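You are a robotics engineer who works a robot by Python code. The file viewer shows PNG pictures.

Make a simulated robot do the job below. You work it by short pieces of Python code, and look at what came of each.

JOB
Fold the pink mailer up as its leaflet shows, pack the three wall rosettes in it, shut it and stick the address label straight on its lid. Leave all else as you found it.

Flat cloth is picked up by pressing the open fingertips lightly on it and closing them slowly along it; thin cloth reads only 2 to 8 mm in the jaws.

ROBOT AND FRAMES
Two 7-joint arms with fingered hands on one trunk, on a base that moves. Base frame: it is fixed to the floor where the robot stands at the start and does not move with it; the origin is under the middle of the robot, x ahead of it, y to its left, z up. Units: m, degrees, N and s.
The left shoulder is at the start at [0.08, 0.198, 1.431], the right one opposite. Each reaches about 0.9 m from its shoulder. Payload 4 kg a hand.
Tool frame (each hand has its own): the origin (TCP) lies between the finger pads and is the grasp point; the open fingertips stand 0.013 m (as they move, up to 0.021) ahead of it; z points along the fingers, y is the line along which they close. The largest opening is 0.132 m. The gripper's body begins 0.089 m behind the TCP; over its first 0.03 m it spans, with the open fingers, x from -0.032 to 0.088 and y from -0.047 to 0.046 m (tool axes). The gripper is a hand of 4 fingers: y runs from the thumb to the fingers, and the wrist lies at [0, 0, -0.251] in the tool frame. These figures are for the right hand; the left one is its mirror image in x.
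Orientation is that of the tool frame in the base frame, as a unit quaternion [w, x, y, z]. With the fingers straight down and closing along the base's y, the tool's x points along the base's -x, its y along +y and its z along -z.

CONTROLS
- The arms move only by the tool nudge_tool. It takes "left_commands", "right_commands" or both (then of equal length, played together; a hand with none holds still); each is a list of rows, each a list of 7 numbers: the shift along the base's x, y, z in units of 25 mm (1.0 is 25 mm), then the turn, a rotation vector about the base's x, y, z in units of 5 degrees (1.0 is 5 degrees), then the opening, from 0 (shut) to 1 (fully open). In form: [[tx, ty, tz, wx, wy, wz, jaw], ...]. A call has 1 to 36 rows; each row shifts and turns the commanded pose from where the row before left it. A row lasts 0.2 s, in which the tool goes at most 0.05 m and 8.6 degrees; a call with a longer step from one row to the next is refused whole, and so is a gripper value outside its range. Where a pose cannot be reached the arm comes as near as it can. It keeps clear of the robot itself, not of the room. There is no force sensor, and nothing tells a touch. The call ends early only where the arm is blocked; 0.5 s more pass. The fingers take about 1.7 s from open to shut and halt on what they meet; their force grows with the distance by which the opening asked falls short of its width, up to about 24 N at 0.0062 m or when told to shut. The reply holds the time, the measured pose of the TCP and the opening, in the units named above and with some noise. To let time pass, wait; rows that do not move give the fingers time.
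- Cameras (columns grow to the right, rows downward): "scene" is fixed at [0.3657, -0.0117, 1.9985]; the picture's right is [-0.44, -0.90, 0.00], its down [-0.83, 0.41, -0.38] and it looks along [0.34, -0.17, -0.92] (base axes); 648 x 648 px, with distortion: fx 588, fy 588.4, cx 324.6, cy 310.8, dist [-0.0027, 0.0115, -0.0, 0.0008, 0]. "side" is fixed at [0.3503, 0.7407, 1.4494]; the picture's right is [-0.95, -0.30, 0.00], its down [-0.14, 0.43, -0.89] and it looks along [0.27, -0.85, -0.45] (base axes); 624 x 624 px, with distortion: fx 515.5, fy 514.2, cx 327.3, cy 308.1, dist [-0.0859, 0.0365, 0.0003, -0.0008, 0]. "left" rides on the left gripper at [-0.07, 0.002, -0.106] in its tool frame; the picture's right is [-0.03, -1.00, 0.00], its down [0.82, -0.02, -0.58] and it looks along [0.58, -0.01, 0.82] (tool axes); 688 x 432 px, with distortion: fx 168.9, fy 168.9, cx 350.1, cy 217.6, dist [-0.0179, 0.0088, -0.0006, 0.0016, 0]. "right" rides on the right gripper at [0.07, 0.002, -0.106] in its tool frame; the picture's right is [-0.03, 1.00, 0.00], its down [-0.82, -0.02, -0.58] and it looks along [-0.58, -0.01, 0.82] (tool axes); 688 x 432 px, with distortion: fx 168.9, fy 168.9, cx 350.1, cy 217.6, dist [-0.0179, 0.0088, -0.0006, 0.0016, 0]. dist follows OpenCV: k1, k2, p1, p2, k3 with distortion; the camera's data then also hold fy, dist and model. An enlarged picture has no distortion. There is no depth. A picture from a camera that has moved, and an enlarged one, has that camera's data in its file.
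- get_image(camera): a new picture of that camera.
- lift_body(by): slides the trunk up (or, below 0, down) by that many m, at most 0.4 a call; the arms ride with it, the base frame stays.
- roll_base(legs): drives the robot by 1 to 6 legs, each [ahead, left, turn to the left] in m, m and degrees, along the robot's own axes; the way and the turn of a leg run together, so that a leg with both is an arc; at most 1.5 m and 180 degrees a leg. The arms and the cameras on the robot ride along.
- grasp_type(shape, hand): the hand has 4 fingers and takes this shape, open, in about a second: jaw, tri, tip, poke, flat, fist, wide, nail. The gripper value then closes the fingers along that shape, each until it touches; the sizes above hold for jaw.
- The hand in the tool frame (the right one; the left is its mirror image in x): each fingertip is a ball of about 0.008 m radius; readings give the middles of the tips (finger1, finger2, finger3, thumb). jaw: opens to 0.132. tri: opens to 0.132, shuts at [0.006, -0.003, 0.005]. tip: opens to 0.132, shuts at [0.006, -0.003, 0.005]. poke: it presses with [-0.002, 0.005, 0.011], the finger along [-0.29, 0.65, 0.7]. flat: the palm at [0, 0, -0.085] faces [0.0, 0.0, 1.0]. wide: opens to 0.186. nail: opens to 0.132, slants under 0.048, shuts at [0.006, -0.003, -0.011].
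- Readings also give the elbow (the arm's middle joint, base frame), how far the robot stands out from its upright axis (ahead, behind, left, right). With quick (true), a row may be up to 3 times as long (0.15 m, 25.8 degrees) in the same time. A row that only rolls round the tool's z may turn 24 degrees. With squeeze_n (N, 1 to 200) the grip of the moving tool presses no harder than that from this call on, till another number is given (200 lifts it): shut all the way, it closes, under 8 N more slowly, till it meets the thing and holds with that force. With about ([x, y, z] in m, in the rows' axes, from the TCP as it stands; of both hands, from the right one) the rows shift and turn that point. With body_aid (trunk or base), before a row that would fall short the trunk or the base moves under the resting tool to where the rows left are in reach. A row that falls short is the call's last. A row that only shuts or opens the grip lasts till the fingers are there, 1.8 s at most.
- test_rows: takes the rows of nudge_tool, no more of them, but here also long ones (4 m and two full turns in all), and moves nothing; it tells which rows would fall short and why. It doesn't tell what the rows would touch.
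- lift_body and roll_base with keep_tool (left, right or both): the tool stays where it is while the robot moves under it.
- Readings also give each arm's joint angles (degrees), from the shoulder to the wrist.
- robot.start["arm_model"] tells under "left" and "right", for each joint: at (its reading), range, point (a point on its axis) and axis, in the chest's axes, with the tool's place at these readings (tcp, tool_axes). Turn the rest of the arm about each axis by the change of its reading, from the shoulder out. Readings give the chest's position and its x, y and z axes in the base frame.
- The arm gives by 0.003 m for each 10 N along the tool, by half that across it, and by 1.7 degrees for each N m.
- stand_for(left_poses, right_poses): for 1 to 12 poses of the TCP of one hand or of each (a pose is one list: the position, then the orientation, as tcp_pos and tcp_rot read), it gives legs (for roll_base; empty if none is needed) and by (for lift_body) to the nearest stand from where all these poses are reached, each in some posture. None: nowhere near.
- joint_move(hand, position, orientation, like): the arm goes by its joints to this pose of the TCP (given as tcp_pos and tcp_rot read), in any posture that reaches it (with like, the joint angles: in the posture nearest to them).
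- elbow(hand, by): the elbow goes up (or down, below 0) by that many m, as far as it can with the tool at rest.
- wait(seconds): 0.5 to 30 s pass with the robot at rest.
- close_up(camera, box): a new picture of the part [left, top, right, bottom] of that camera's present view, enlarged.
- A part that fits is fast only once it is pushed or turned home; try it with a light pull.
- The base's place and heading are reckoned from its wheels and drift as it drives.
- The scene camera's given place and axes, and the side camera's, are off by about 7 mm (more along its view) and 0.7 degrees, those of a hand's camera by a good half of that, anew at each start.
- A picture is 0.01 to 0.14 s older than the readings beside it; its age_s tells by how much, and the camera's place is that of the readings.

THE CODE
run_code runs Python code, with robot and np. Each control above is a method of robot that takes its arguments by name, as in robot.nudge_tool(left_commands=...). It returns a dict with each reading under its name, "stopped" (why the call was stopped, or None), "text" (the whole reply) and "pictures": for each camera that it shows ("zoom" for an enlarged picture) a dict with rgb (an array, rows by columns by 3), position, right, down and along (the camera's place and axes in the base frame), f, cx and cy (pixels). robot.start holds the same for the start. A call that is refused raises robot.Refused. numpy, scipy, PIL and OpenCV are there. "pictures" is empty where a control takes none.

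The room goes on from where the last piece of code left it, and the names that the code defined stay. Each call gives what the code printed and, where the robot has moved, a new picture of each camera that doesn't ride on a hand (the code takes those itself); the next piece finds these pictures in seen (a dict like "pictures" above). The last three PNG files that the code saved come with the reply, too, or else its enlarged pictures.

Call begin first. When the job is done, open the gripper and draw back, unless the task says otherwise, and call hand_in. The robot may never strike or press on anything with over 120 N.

Request:
begin()

```text
The code runs in /workdir/runs/start0.
t: 0.0
left_tcp_pos: [0.35, 0.3075, 0.9712]
left_tcp_rot: [0.0, 0.0, 1.0, 0.0]
left_grip_width: 0.1319
left_shape: jaw
left_fingertips: [[-0.0178, 0.074, 0.005], [0.0177, 0.0738, 0.005], [0.0182, -0.0739, 0.0052], [-0.0178, -0.0734, 0.0044]]
left_joint angles: [22.1, -40.3, 63.2, 85.5, 126.9, 138.8, -165.2]
left_elbow: [0.0693, 0.1937, 1.1594]
right_tcp_pos: [0.3304, -0.3174, 1.0148]
right_tcp_rot: [0.0, 0.0, 1.0, 0.0]
right_grip_width: 0.132
right_shape: jaw
right_fingertips: [[0.0181, 0.0733, 0.0045], [-0.0174, 0.0732, 0.0052], [-0.0183, -0.0734, 0.0047], [0.0177, -0.0737, 0.0051]]
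right_joint angles: [25.6, -43.0, 66.8, 91.4, 114.7, 154.1, -0.9]
right_elbow: [0.0669, -0.1906, 1.1715]
trunk travel left (down, up): [-0.84, 0.0]
robot x, y, heading: [0.0006, 0.0007, -0.1]
stands out: [0.445, 0.275, 0.39, 0.401]
chest position: [-0.0, 0.0002, 1.4317]
chest axes: [[1.0, 0.0, -0.0008], [0.0, 1.0, 0.0], [0.0008, 0.0, 1.0]]
at 0 s; pictures: scene, side
```

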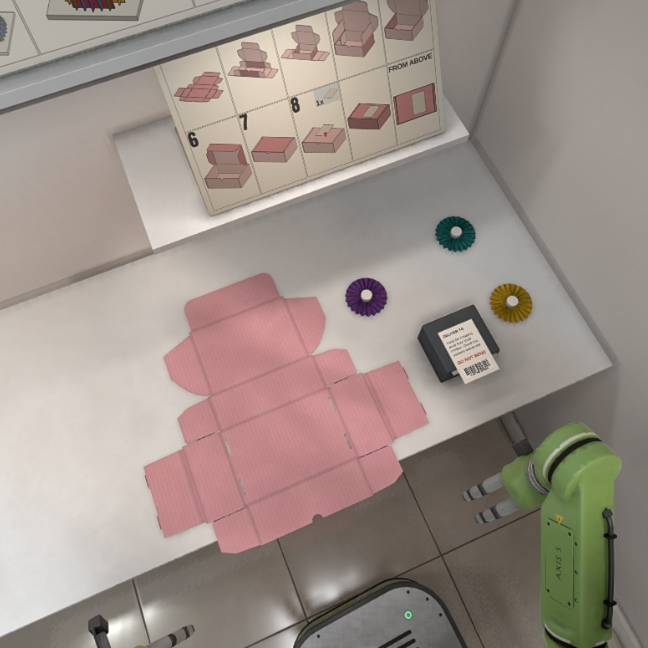

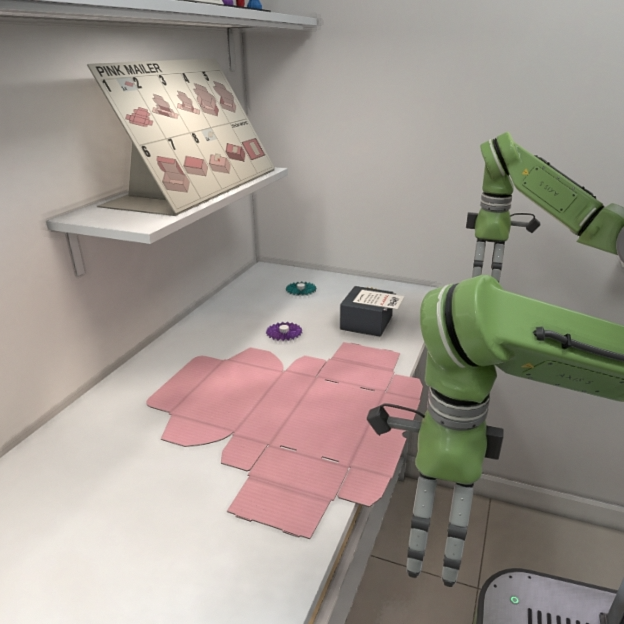

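```python
from PIL import Image
import cv2, os
def sv(img,name):
    Image.fromarray(np.asarray(img).astype(np.uint8)).save(name)
print(robot.start.keys())
print(robot.start['arm_model'])
r=robot.close_up(camera='scene',box=[150,0,450,220]); sv(r['pictures']['zoom']['rgb'],'a.png'); print(r['pictures']['zoom']['rgb'].shape)
r=robot.close_up(camera='side',box=[80,50,290,220]); sv(r['pictures']['zoom']['rgb'],'b.png')
r=robot.close_up(camera='scene',box=[130,260,440,570]); sv(r['pictures']['zoom']['rgb'],'c.png')
print(r['text'])
```

```text
dict_keys(['stopped', 'text', 't', 'left_tcp_pos', 'left_tcp_rot', 'left_grip_width', 'left_shape', 'left_fingertips', 'left_joint angles', 'left_elbow', 'right_tcp_pos', 'right_tcp_rot', 'right_grip_width', 'right_shape', 'right_fingertips', 'right_joint angles', 'right_elbow', 'trunk travel left (down, up)', 'robot x, y, heading', 'stands out', 'chest position', 'chest axes', 'pictures', 'arm_model'])
{'left': {'at': [22.09, -40.32, 63.17, 85.48, 126.92, 138.83, -165.17], 'range': [[-107.0, 107.0], [-66.0, 124.0], [-26.0, 95.0], [2.0, 147.0], [-164.0, 164.0], [-164.0, 164.0], [-172.0, 172.0]], 'point': [[0.0787, 0.1976, 0.1002], [0.0788, 0.1976, 0.0002], [-0.0218, 0.1567, -0.1279], [0.0695, 0.1937, -0.2686], [0.1659, 0.2328, -0.272], [0.3484, 0.3069, -0.2066], [0.3484, 0.3069, -0.2766]], 'axis': [[-0.0008, 0.0, 1.0], [0.3761, -0.9266, 0.0003], [0.3761, -0.9266, 0.0003], [0.3761, -0.9266, 0.0003], [-0.8793, -0.357, -0.3152], [-0.8377, 0.2215, 0.4992], [-0.0011, 0.0001, 1.0]], 'slides': [False, False, False, False, False, False, False], 'tcp': [0.3486, 0.3068, -0.458], 'tool_axes': [[-1.0, -0.0002, -0.0011], [-0.0002, 1.0, -0.0001], [0.0011, -0.0001, -1.0]]}, 'right': {'at': [25.65, -43.04, 66.76, 91.4, 114.71, 154.09, -0.94], 'range':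 [[-107.0, 107.0], [-66.0, 124.0], [-26.0, 95.0], [2.0, 147.0], [-164.0, 164.0], [-164.0, 164.0], [-172.0, 172.0]], 'point': [[0.0787, -0.1975, 0.1003], [0.0788, -0.1975, 0.0002], [-0.0244, -0.1479, -0.1226], [0.0663, -0.1914, -0.2618], [0.1598, -0.2363, -0.2529], [0.3291, -0.3176, -0.1647], [0.3292, -0.3176, -0.2347]], 'axis': [[0.0008, 0.0, -1.0], [-0.4329, -0.9015, -0.0003], [-0.4329, -0.9015, -0.0003], [-0.4329, -0.9015, -0.0003], [0.8158, -0.3919, 0.4253], [0.8664, -0.0143, -0.4992], [0.0012, 0.0, -1.0]], 'slides': [False, False, False, False, False, False, False], 'tcp': [0.3294, -0.3176, -0.416], 'tool_axes': [[-1.0, 0.0001, -0.0012], [0.0001, 1.0, 0.0], [0.0012, 0.0, -1.0]]}}
(648, 648, 3)
2.09 times; it has an f, cx and cy of its own
at 0 s; pictures: a.png, b.png, c.png
```

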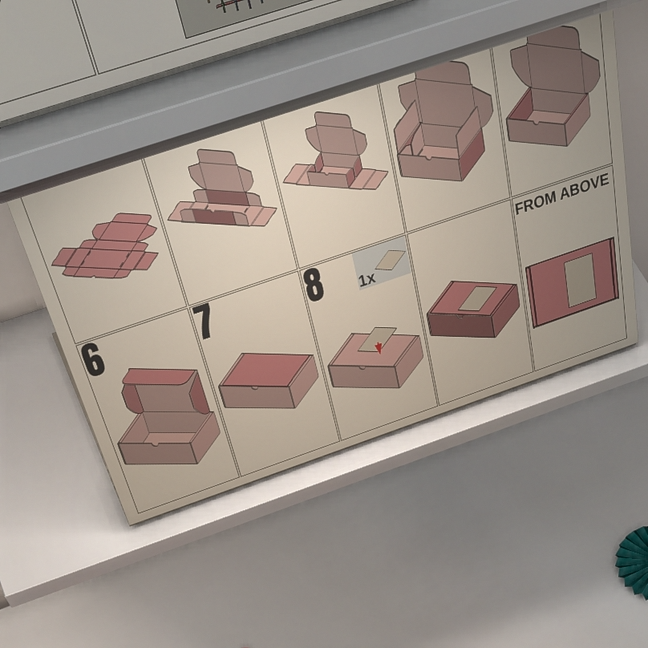

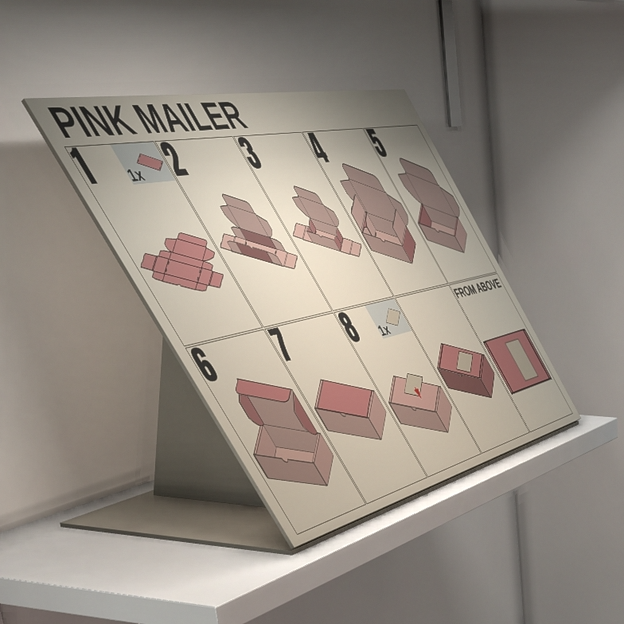

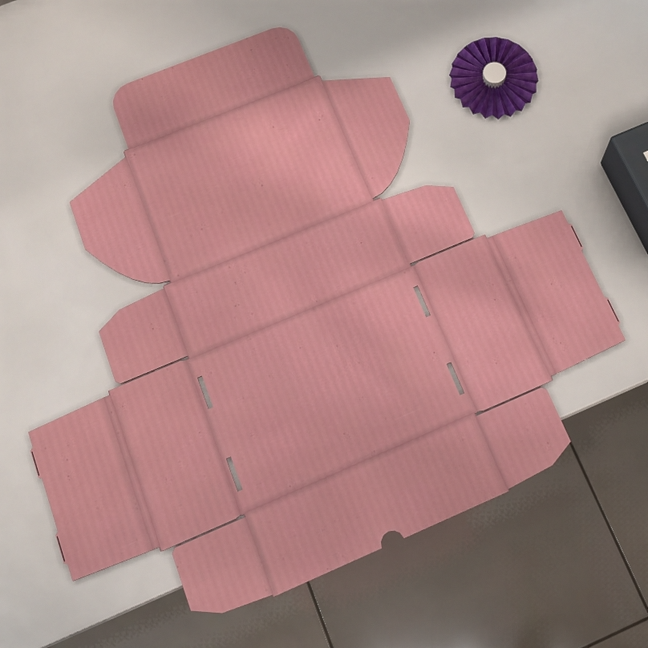

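```python
def cu(cam,box):
    r=robot.close_up(camera=cam,box=box); return r['pictures']['zoom']
a=cu('scene',[165,40,285,160]); b=cu('scene',[270,0,380,110]); c=cu('scene',[330,0,440,110])
sv(a['rgb'],'a.png'); sv(b['rgb'],'b.png'); sv(c['rgb'],'c.png')
```

```text
at 0 s; pictures: a.png, b.png, c.png
```

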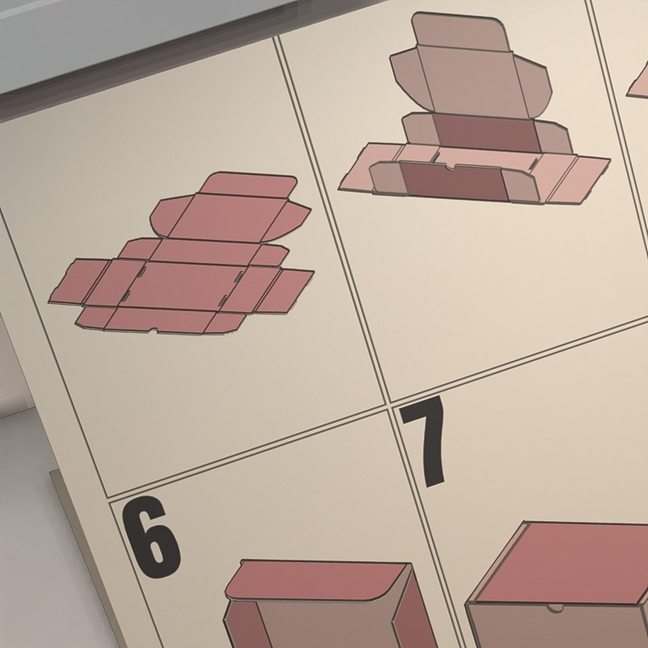

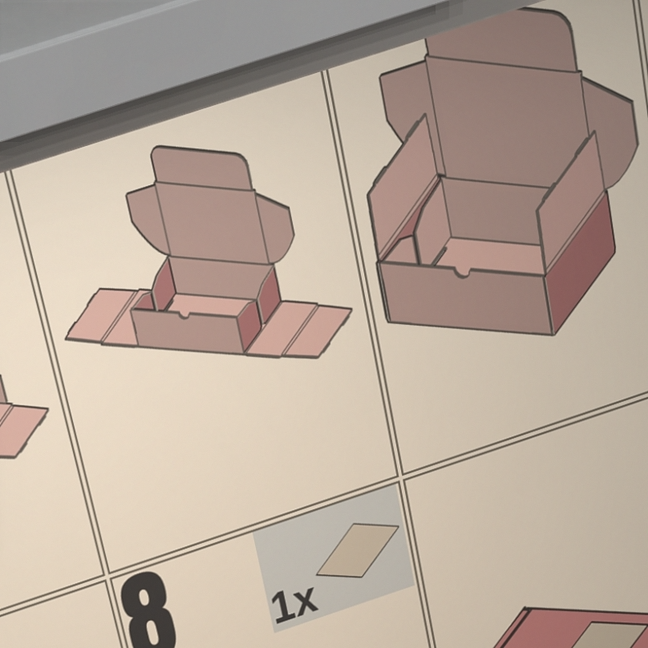

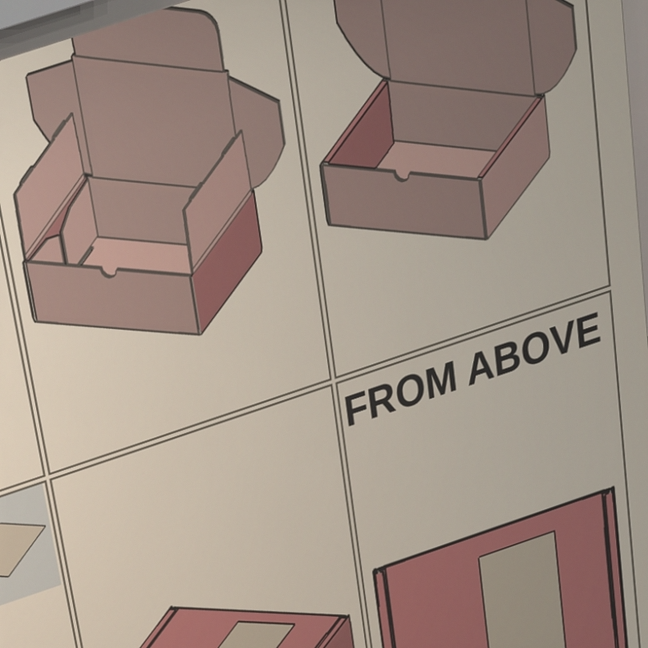

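```python
a=cu('scene',[190,100,300,210]); b=cu('scene',[335,55,445,165]); c=cu('scene',[405,285,515,395])
sv(a['rgb'],'a.png'); sv(b['rgb'],'b.png'); sv(c['rgb'],'c.png')
```

```text
at 0 s; pictures: a.png, b.png, c.png
```

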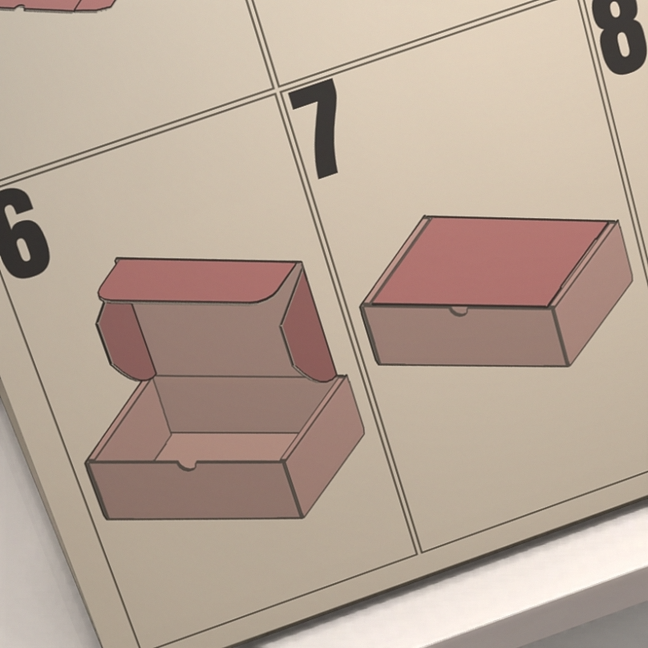

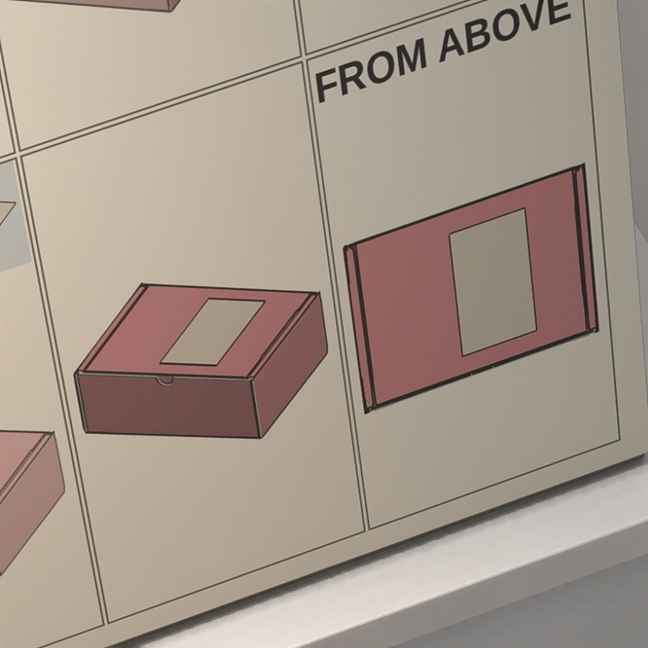

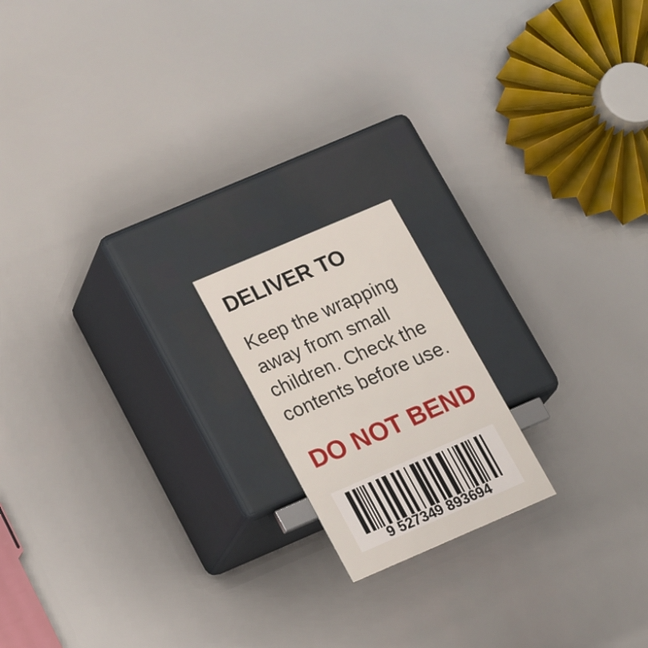

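```python
print({k:(v if k!='rgb' else v.shape) for k,v in robot.start['pictures']['scene'].items()})
z=cu('side',[130,320,450,560]); print({k:(v if k!='rgb' else v.shape) for k,v in z.items()})
sv(z['rgb'],'a.png'); zs=z
l=robot.get_image(camera='left'); r=robot.get_image(camera='right')
sv(l['pictures']['left']['rgb'],'b.png'); sv(r['pictures']['right']['rgb'],'c.png')
print({k:(v if k!='rgb' else v.shape) for k,v in l['pictures']['left'].items()})
print(l.keys())
```

```text
{'position': array([ 0.3657, -0.0117,  1.9985]), 'right': array([-0.4406, -0.8977,  0.    ]), 'down': array([-0.8299,  0.4073, -0.3813]), 'along': array([ 0.3423, -0.168 , -0.9244]), 'f': 588.0, 'cx': 324.6, 'cy': 310.8, 'fy': 588.4, 'dist': array([-0.0027,  0.0115, -0.    ,  0.0008,  0.    ]), 'model': 'radial', 'age_s': 0.062, 'rgb': (648, 648, 3)}
{'position': array([0.3503, 0.7407, 1.4494]), 'right': array([-0.9539, -0.3002,  0.    ]), 'down': array([-0.1363,  0.4333, -0.8909]), 'along': array([ 0.2674, -0.8498, -0.4542]), 'f': 979.1, 'cx': 385.0, 'cy': 53.9, 'age_s': 0.113, 'rgb': (624, 624, 3)}
{'position': array([0.4211, 0.3088, 1.0791]), 'right': array([ 2.560e-02, -9.997e-01,  3.000e-04]), 'down': array([-0.8146, -0.0207,  0.5796]), 'along': array([-0.5794, -0.015 , -0.8149]), 'f': 168.9, 'cx': 350.1, 'cy': 217.6, 'fy': 168.9, 'dist': array([-0.0179,  0.0088, -0.0006,  0.0016,  0.    ]), 'model': 'radial', 'age_s': 0.039, 'rgb': (432, 688, 3)}
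dict_keys(['stopped', 'text', 'taken', 'pictures'])
at 0 s; pictures: a.png, b.png, c.png
```

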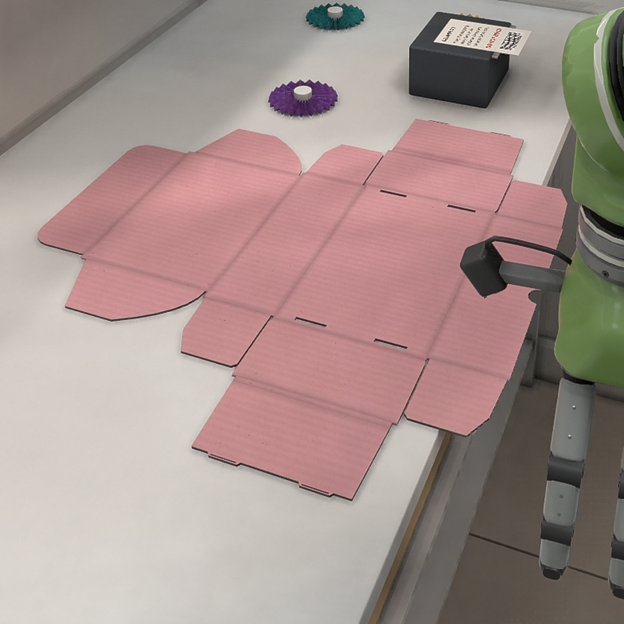

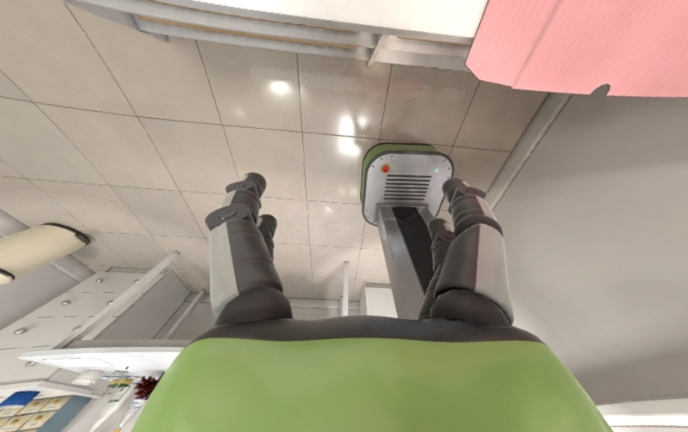

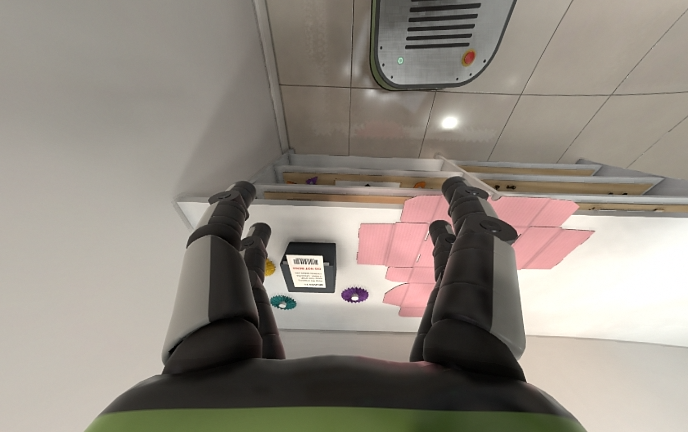

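```python
from scipy.spatial.transform import Rotation as Rot
from PIL import ImageDraw
np.set_printoptions(precision=4,suppress=True,linewidth=150)
def camK(c):
    return np.array([[c['f'],0,c['cx']],[0,c.get('fy',c['f']),c['cy']],[0,0,1.]]), np.array(c.get('dist',np.zeros(5)),float)
def camR(c):
    R=np.array([c['right'],c['down'],c['along']],float)
    u,s,vt=np.linalg.svd(R); return u@vt
def ray(c,uv):
    K,d=camK(c)
    p=cv2.undistortPointsIter(np.array([[uv]],float),K,d,None,None,(3,50,1e-9))[0,0] if hasattr(cv2,'undistortPointsIter') else cv2.undistortPoints(np.array([[uv]],float),K,d)[0,0]
    v=camR(c).T@np.array([p[0],p[1],1.]); return np.array(c['position'],float),v/np.linalg.norm(v)
def proj(c,P):
    K,d=camK(c); P=np.atleast_2d(np.array(P,float))
    q=(camR(c)@(P-np.array(c['position'])).T).T
    uv,_=cv2.projectPoints(q,np.zeros(3),np.zeros(3),K,d); return uv[:,0]
def onz(c,uv,z):
    o,v=ray(c,uv); return o+v*(z-o[2])/v[2]
def tri(obs):
    A=np.zeros((3,3));b=np.zeros(3);rs=[]
    for c,uv in obs:
        o,v=ray(c,uv);M=np.eye(3)-np.outer(v,v);A+=M;b+=M@o;rs.append((o,M))
    p=np.linalg.solve(A,b); return p,[round(float(np.linalg.norm(M@(p-o))),4) for o,M in rs]
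zc=cu('scene',[130,260,440,570])
pairs={'slotLB':((205,392),(310,322)),'slotLF':((235,473),(390,343)),'slotRB':((421,302),(393,193)),'slotRF':((455,377),(461,208)),
'LinB':((30,431),(192,447)),'LinF':((74,580),(352,498)),'RinB':((563,211),(416,119)),'RinF':((624,341),(523,139)),
'wingL':((70,202),(66,307)),'earLB':((100,330),(182,351))}
for k,(a,b) in pairs.items(): print(k,*tri([(zc,a),(zs,b)]))
```

```text
slotLB [0.6317 0.077  0.795 ] [0.0026, 0.0026]
slotLF [0.55   0.0806 0.7948] [0.0031, 0.0031]
slotRB [ 0.6185 -0.1499  0.7951] [0.0023, 0.0023]
slotRF [ 0.5377 -0.1469  0.7938] [0.0022, 0.0022]
LinB [0.6717 0.2419 0.7928] [0.0025, 0.0025]
LinF [0.5283 0.2499 0.7946] [0.0034, 0.0034]
RinB [ 0.6402 -0.3235  0.7913] [0.0025, 0.0025]
RinF [ 0.4965 -0.3119  0.7944] [0.003, 0.003]
wingL [0.8698 0.1274 0.7934] [0.0008, 0.0008]
earLB [0.7324 0.1468 0.7935] [0.0014, 0.0014]
at 0 s; pictures: 014_zoom.png
```

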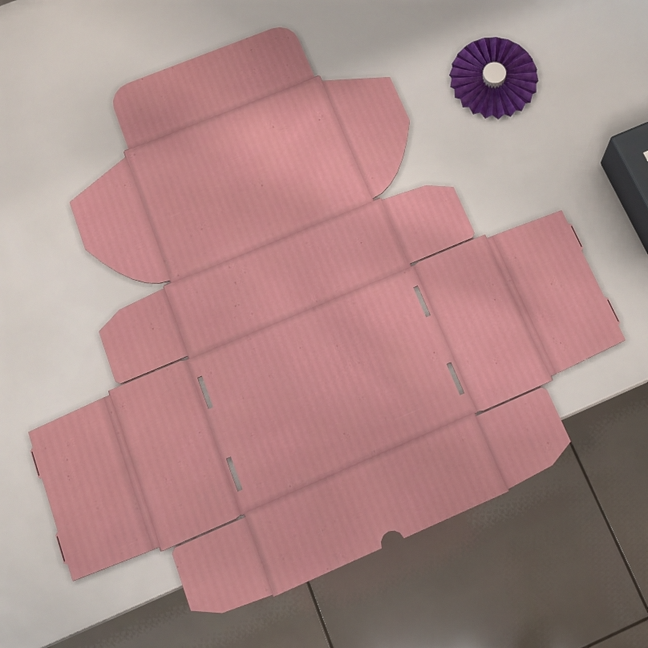

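```python
def ortho(c,z,x0,x1,y0,y1,res=0.0006,grid=0.05):
    # up = +x, right = -y
    H=int((x1-x0)/res);W=int((y1-y0)/res)
    xs=x1-np.arange(H)*res; ys=y1-np.arange(W)*res
    X,Y=np.meshgrid(xs,ys,indexing='ij')
    P=np.stack([X.ravel(),Y.ravel(),np.full(X.size,z)],1)
    q=(camR(c)@(P-np.array(c['position'])).T).T
    K,d=camK(c)
    x=q[:,0]/q[:,2];y=q[:,1]/q[:,2];r2=x*x+y*y
    k=1+d[0]*r2+d[1]*r2*r2+d[4]*r2**3
    xd=x*k+2*d[2]*x*y+d[3]*(r2+2*x*x); yd=y*k+d[2]*(r2+2*y*y)+2*d[3]*x*y
    u=(K[0,0]*xd+K[0,2]);v=(K[1,1]*yd+K[1,2]); u[q[:,2]<=0]=-1
    im=cv2.remap(np.ascontiguousarray(c['rgb']),u.reshape(H,W).astype(np.float32),v.reshape(H,W).astype(np.float32),cv2.INTER_CUBIC)
    im=Image.fromarray(im);dr=ImageDraw.Draw(im)
    if grid:
        for gx in np.arange(np.ceil(x0/grid)*grid,x1,grid):
            for gy in np.arange(np.ceil(y0/grid)*grid,y1,grid):
                u,v=(y1-gy)/res,(x1-gx)/res; dr.line([u-3,v,u+3,v],fill=(0,0,255));dr.line([u,v-3,u,v+3],fill=(0,0,255))
            dr.text((2,(x1-gx)/res-5),'%.2f'%gx,fill=(0,0,255))
        for gy in np.arange(np.ceil(y0/grid)*grid,y1,grid): dr.text(((y1-gy)/res-12,2),'%.2f'%gy,fill=(0,0,255))
    return np.array(im)
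sv(ortho(zc,0.794,0.40,1.0,-0.35,0.28,res=0.0006),'a.png')
sv(ortho(robot.start['pictures']['scene'],0.792,0.30,1.15,-0.8,0.45,res=0.0013,grid=0.1),'b.png')
z1=cu('scene',[130,420,260,550]); sv(z1['rgb'],'c.png')
```

```text
at 0 s; pictures: a.png, b.png, c.png
```

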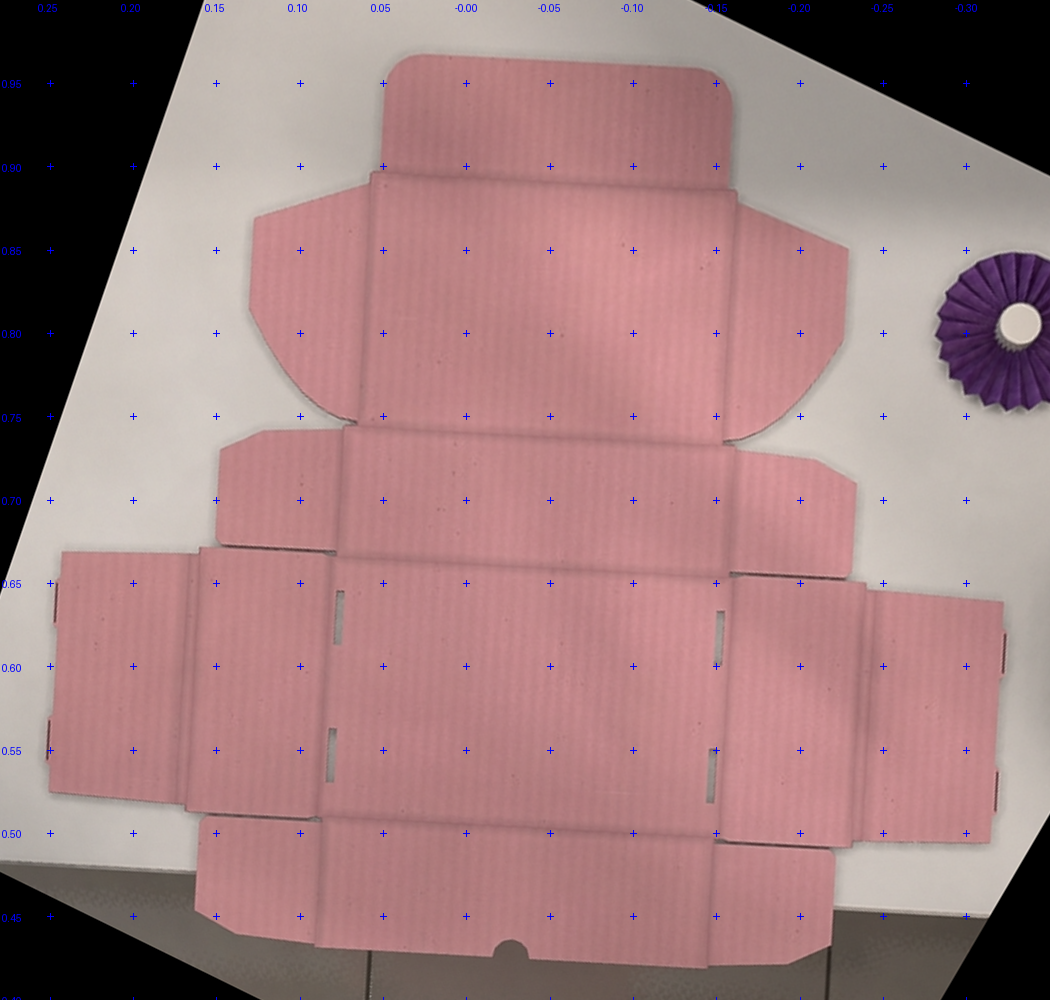

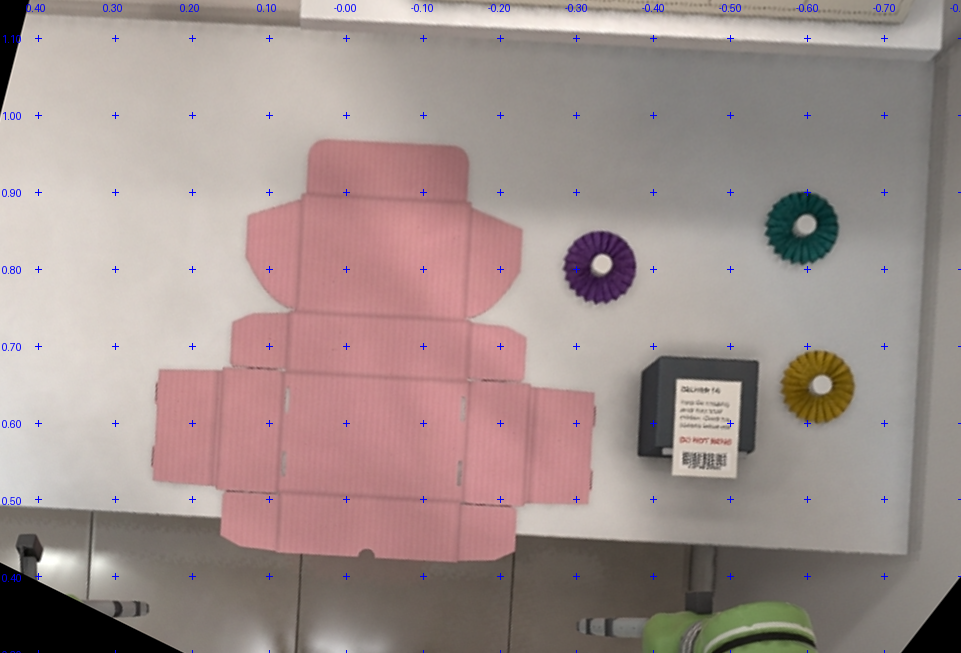

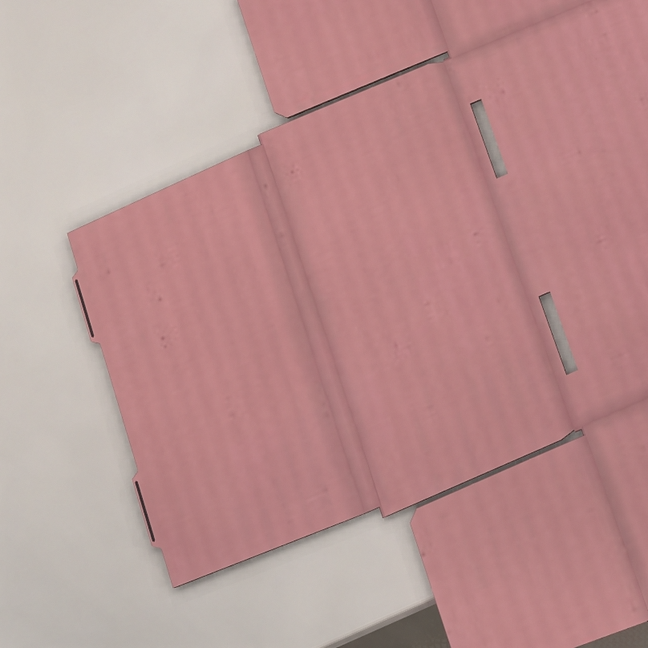

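```python
ims=[]
for sh in ['jaw','nail','poke','flat','tip','tri']:
    r=robot.grasp_type(shape=sh,hand='right')
    print(sh,r['right_fingertips'],r['right_grip_width'])
    a=cu('scene',[450,440,560,550])['rgb']
    ims.append(cv2.resize(a,(430,430)))
sv(np.vstack([np.hstack(ims[:3]),np.hstack(ims[3:])]),'a.png')
sv(cu('side',[370,400,570,600])['rgb'],'b.png')
r=robot.grasp_type(shape='jaw',hand='right')
```

```text
jaw [[0.0181, 0.0733, 0.0045], [-0.0174, 0.0732, 0.0052], [-0.0183, -0.0734, 0.0047], [0.0177, -0.0737, 0.0051]] 0.132
nail [[0.0181, 0.0733, 0.0045], [-0.0174, 0.0732, 0.0052], [-0.0183, -0.0734, 0.0047], [0.0177, -0.0737, 0.0051]] 0.132
poke [[0.0179, 0.0086, -0.0312], [-0.0174, 0.0097, -0.031], [-0.0184, -0.0104, -0.0308], [0.0011, 0.0019, 0.0052]] 0.0
flat [[0.0179, 0.0176, 0.0152], [-0.017, 0.0112, 0.0133], [-0.0182, -0.0098, 0.0141], [0.0081, 0.0229, 0.001]] 0.0
tip [[0.0184, 0.0719, 0.0063], [-0.0181, 0.071, 0.0064], [-0.018, -0.0727, 0.0063], [0.0181, -0.0709, 0.0069]] 0.1314
tri [[0.0183, 0.0746, 0.0054], [-0.0181, 0.0734, 0.0044], [-0.0184, -0.074, 0.0055], [0.0185, -0.0756, 0.0051]] 0.131
at 7 s; pictures: scene, side, a.png, b.png
```

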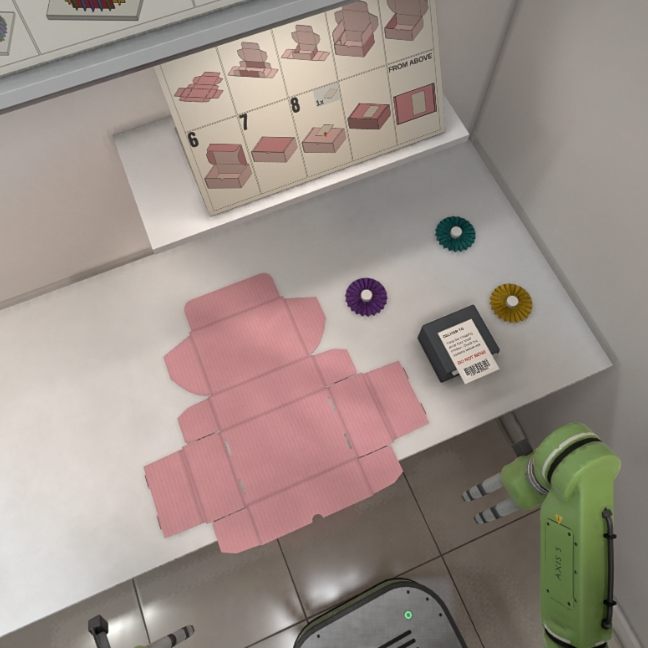

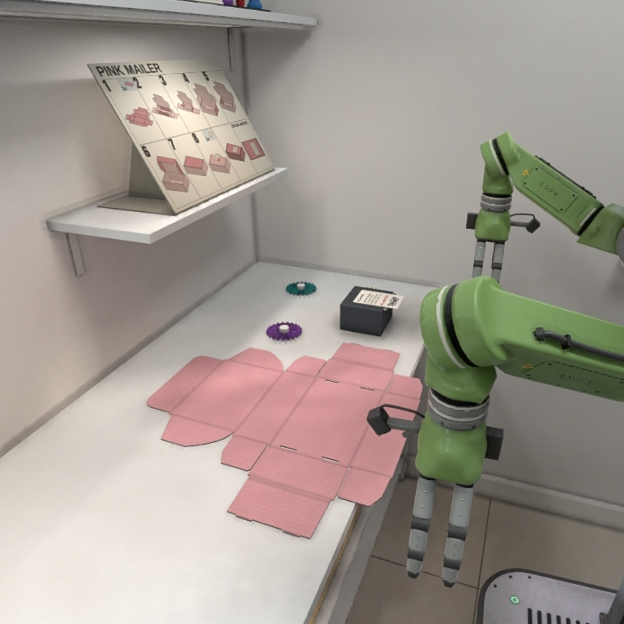

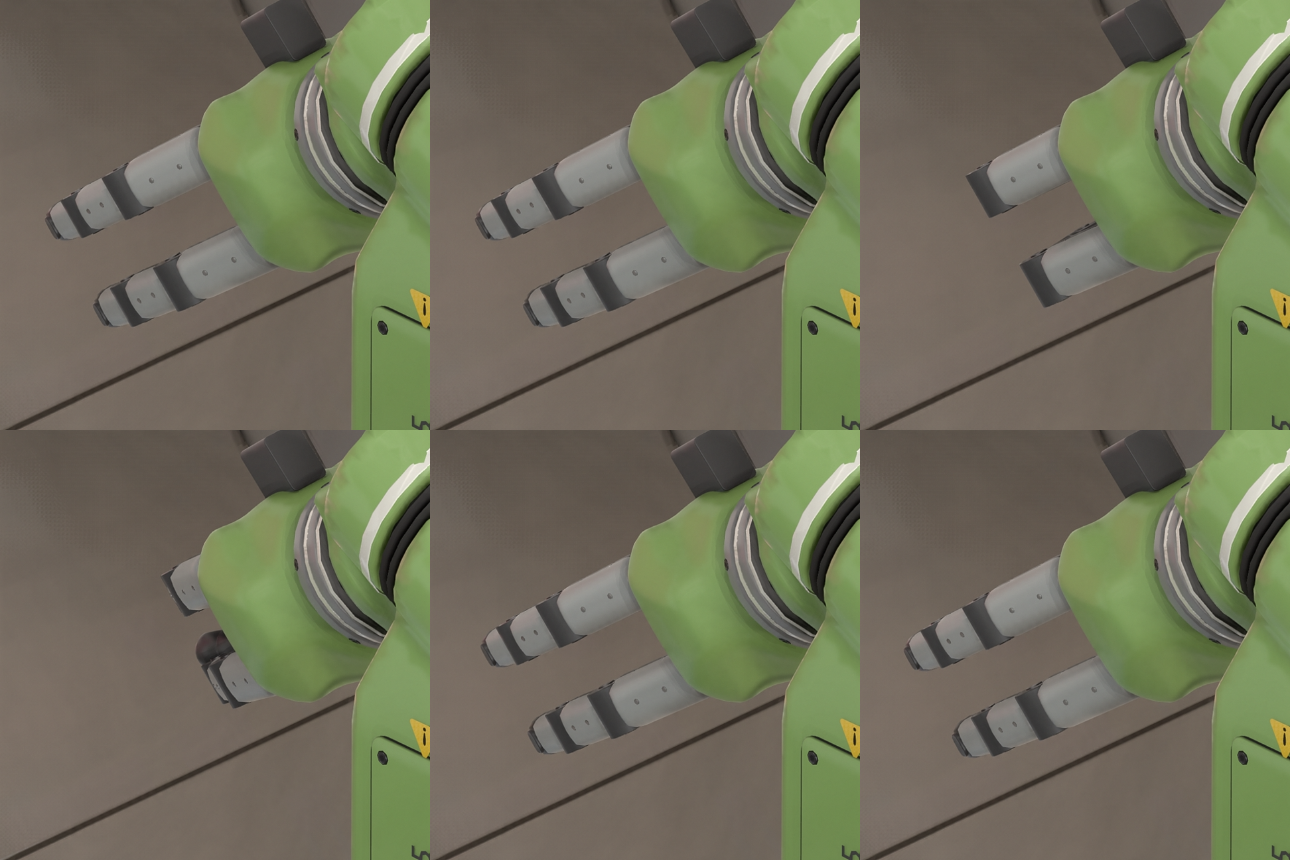

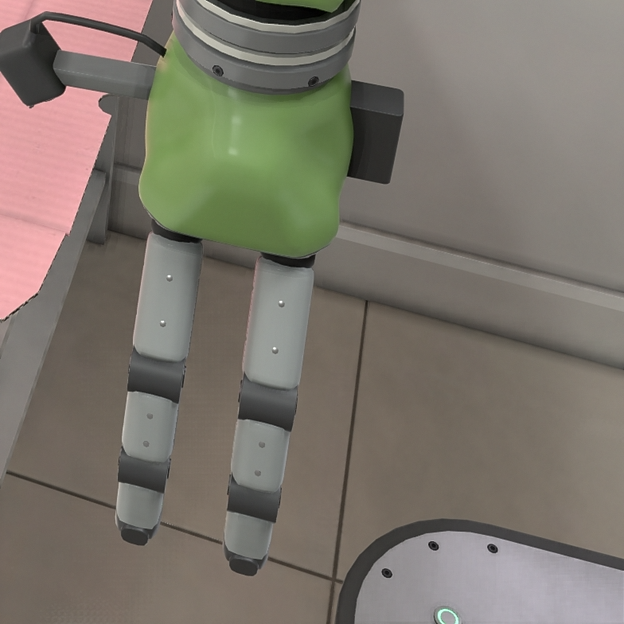

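```python
from scipy.spatial.transform import Slerp
S={'r':r}
def q2R(q): return Rot.from_quat([q[1],q[2],q[3],q[0]])
def R2q(R):
    q=R.as_quat(); return [float(q[3]),float(q[0]),float(q[1]),float(q[2])]
def pose(h): return np.array(S['r'][h+'_tcp_pos'],float),q2R(S['r'][h+'_tcp_rot'])
def tips(h):
    p,R=pose(h); return p+R.apply(np.array(S['r'][h+'_fingertips']))
CMD={}
def sync(h=None):
    for k in ([h] if h else ['left','right']):
        p,R=pose(k); CMD[k]=[p,R,CMD[k][2] if k in CMD else 1.0]
sync()
def ori(z,y):
    z=np.array(z,float);z/=np.linalg.norm(z);y=np.array(y,float);y=y-z*(y@z);y/=np.linalg.norm(y)
    return Rot.from_matrix(np.stack([np.cross(y,z),y,z],1))
def st(hs=('left','right')):
    r=S['r']
    for h in hs:
        p,R=pose(h); e=(R*CMD[h][1].inv()).as_rotvec()
        print(h,'p',p,'err mm',np.round((p-CMD[h][0])*1000,1),'rot err',np.round(np.degrees(e),1),'w',r[h+'_grip_width'],r[h+'_shape'],'q',r[h+'_joint angles'])
    if r.get('stopped'): print('STOPPED',r['stopped'])
def mkrows(h,wps,v,w):
    # wps: list of (p,R,jaw); None keeps
    p,R,j=CMD[h]; segs=[]
    for wp in wps:
        p1=p if wp[0] is None else np.array(wp[0],float); R1=R if wp[1] is None else wp[1]; j1=j if (len(wp)<3 or wp[2] is None) else wp[2]
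        n=max(1,int(np.ceil(np.linalg.norm(p1-p)/v-1e-6)),int(np.ceil(np.degrees((R1*R.inv()).magnitude())/w-1e-6)))
        segs.append((p,R,j,p1,R1,j1,n)); p,R,j=p1,R1,j1
    return segs
def plan(L=None,Rr=None,v=0.02,w=6):
    sg={}
    if L is not None: sg['left']=mkrows('left',L,v,w)
    if Rr is not None: sg['right']=mkrows('right',Rr,v,w)
    m=max(len(s) for s in sg.values()); rows={h:[] for h in sg}; ends={h:[] for h in sg}
    for i in range(m):
        n=max(s[i][6] for s in sg.values() if i<len(s))
        for h,s in sg.items():
            if i<len(s): p,R,j,p1,R1,j1,_=s[i]
            else: p=p1=s[-1][3];R=R1=s[-1][4];j=j1=s[-1][5]
            rv=(R1*R.inv()).as_rotvec()
            for k in range(n):
                jj=float(np.clip(j+(j1-j)*(k+1)/n,0,1))
                rows[h].append([float(x) for x in list((p1-p)/n/0.025)+list(np.degrees(rv)/n/5)]+[jj])
                ends[h].append([p+(p1-p)*(k+1)/n,Rot.from_rotvec(rv*(k+1)/n)*R,jj])
    return rows,ends
def go(L=None,Rr=None,v=0.02,w=6,quiet=False,**kw):
    rows,ends=plan(L,Rr,v,w); N=len(next(iter(rows.values())))
    for i in range(0,N,36):
        r=robot.nudge_tool(**{h+'_commands':rows[h][i:i+36] for h in rows},**kw); S['r']=r
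        for h in rows: CMD[h]=list(ends[h][min(i+36,N)-1])
        if r.get('stopped'):
            print('STOPPED',r['stopped']); print(r['text'][:600])
            for h in rows: sync(h)
            st(tuple(rows)); raise RuntimeError('stopped')
    if not quiet: st(tuple(rows))
    return r
def mv(h,wps,**kw): return go(**{('L' if h=='left' else 'Rr'):wps},**kw)
def test(h,wps):
    rows,ends=plan(**{('L' if h=='left' else 'Rr'):wps},v=10,w=170)
    return robot.test_rows(**{h+'_commands':rows[h]})['text']
def shape(h,s):
    S['r']=robot.grasp_type(shape=s,hand=h); CMD[h][2]=1.0
def grip(h,j,**kw): return mv(h,[(None,None,j)],**kw)
def img(cam): return robot.get_image(camera=cam)['pictures'][cam]
print(test('left',[([0.45,0.40,1.10],ori([0,0,-1],[1,0,0]))]))
print(test('left',[([0.45,0.40,1.10],ori([0,0,-1],[-1,0,0]))]))
```

```text
left hand would fall short: row 1 (row 1: the arm would meet the robot's body; short by 0.173 m and 83.0 degrees; another posture of the arm reaches the last pose; with body_aid the robot looks for a place from which the rows are in reach)
left fingertips at the last pose, as now bent (base frame): [[0.524, 0.381, 1.097], [0.524, 0.417, 1.096], [0.376, 0.417, 1.096], [0.376, 0.381, 1.097]]
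every row is in reach
left fingertips at the last pose, as now bent (base frame): [[0.376, 0.417, 1.097], [0.376, 0.381, 1.096], [0.524, 0.381, 1.096], [0.524, 0.417, 1.097]]
at 7 s; pictures: scene, side
```

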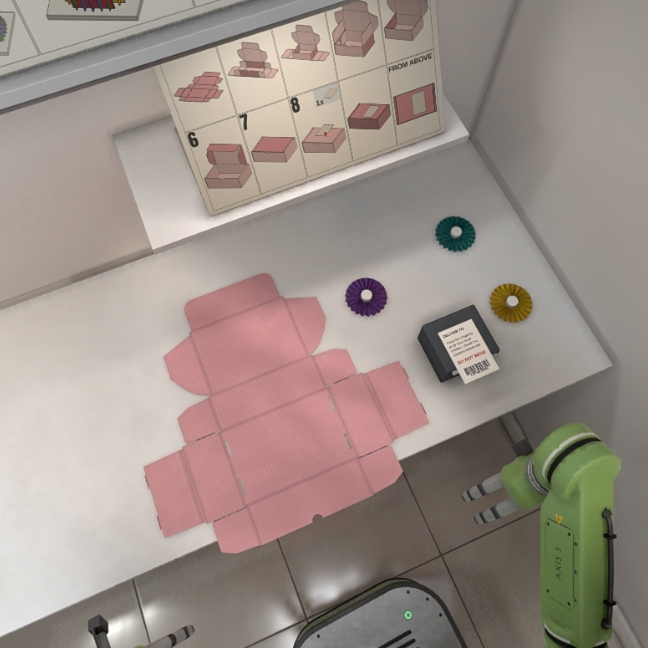

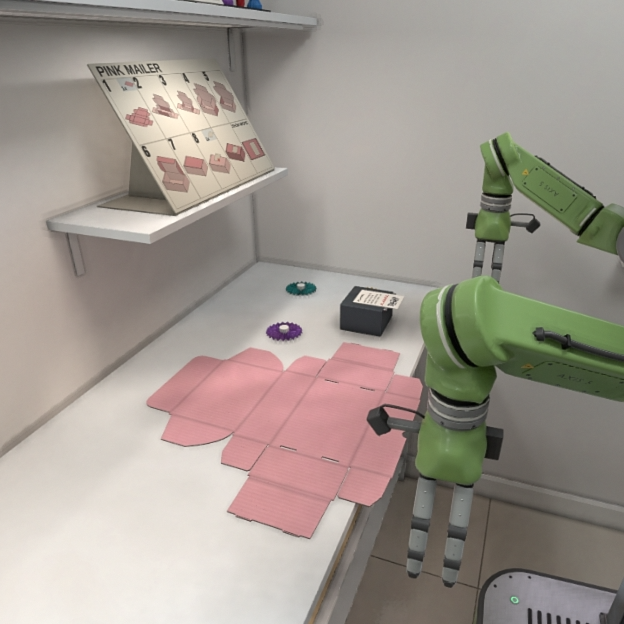

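```python
mv('left',[([0.48,0.33,1.10],ori([0,0,-1],[-1,0,0]))],v=0.03,w=8)
side=robot.start['pictures']['side']; scene=robot.start['pictures']['scene']
def box_at(c,P,half):
    u,v=proj(c,P)[0]; H,W=c['rgb'].shape[:2]
    u=min(max(u,half),W-half); v=min(max(v,half),H-half)
    return [int(u-half),int(v-half),int(u+half),int(v+half)]
ims=[];HP={}
for sh,j in [('jaw',1),('jaw',0.3),('jaw',0),('nail',0.3),('nail',0.15),('nail',0),('poke',None),('flat',None),('tip',0)]:
    if S['r']['left_shape']!=sh: shape('left',sh)
    if j is not None: grip('left',j,quiet=True)
    print(sh,j,S['r']['left_fingertips'],S['r']['left_grip_width'])
    z=cu('side',box_at(side,[0.48,0.33,1.15],85)); HP[(sh,j)]=(z,pose('left'),tips('left'))
    im=Image.fromarray(z['rgb']);d=ImageDraw.Draw(im)
    for u,v in proj(z,tips('left')): d.ellipse([u-3,v-3,u+3,v+3],outline=(255,0,0))
    d.text((5,5),sh+str(j),fill=(255,0,0))
    ims.append(cv2.resize(np.array(im),(480,480)))
sv(np.vstack([np.hstack(ims[:3]),np.hstack(ims[3:6]),np.hstack(ims[6:])]),'a.png')
```

```text
left p [0.4794 0.3281 1.1022] err mm [-0.6 -1.9  2.2] rot err [ 0.3 -0.2 -0. ] w 0.1319 jaw q [18.0, -13.9, 83.9, 47.3, 109.2, 159.8, -88.7]
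jaw 1 [[-0.0178, 0.074, 0.005], [0.0177, 0.0738, 0.005], [0.0182, -0.0739, 0.0052], [-0.0178, -0.0734, 0.0044]] 0.1319
jaw 0.3 [[-0.0177, 0.0251, 0.0044], [0.0182, 0.025, 0.0053], [0.0179, -0.0247, 0.0048], [-0.018, -0.0273, 0.0048]] 0.0376
jaw 0 [[-0.0178, 0.0039, 0.0053], [0.018, 0.0048, 0.0055], [0.0177, -0.0049, 0.005], [-0.0182, -0.0062, 0.004]] 0.0
nail 0.3 [[-0.0175, 0.0265, -0.0106], [0.0181, 0.0268, -0.0112], [0.0184, -0.0275, -0.0112], [-0.0179, -0.0282, -0.0112]] 0.0393
nail 0.15 [[-0.0181, 0.0174, -0.0114], [0.0178, 0.0167, -0.0106], [0.0179, -0.0168, -0.0108], [-0.0186, -0.0183, -0.0114]] 0.0185
nail 0 [[-0.0182, 0.0054, -0.0105], [0.0173, 0.0056, -0.0118], [0.018, -0.0063, -0.0111], [-0.0183, -0.0063, -0.0105]] 0.0
poke None [[-0.0173, 0.0107, -0.031], [0.0176, 0.0092, -0.0301], [0.0181, -0.0088, -0.0297], [-0.0019, 0.0043, 0.005]] 0.0
flat None [[-0.0177, 0.0201, 0.016], [0.0178, 0.0102, 0.0139], [0.0183, -0.0115, 0.0145], [-0.0082, 0.0231, 0.0017]] 0.0
tip 0 [[-0.0183, 0.0045, 0.0051], [0.0181, 0.0052, 0.0053], [0.0179, -0.0053, 0.0046], [-0.0176, -0.0053, 0.005]] 0.0
at 30 s; pictures: scene, side, a.png
```

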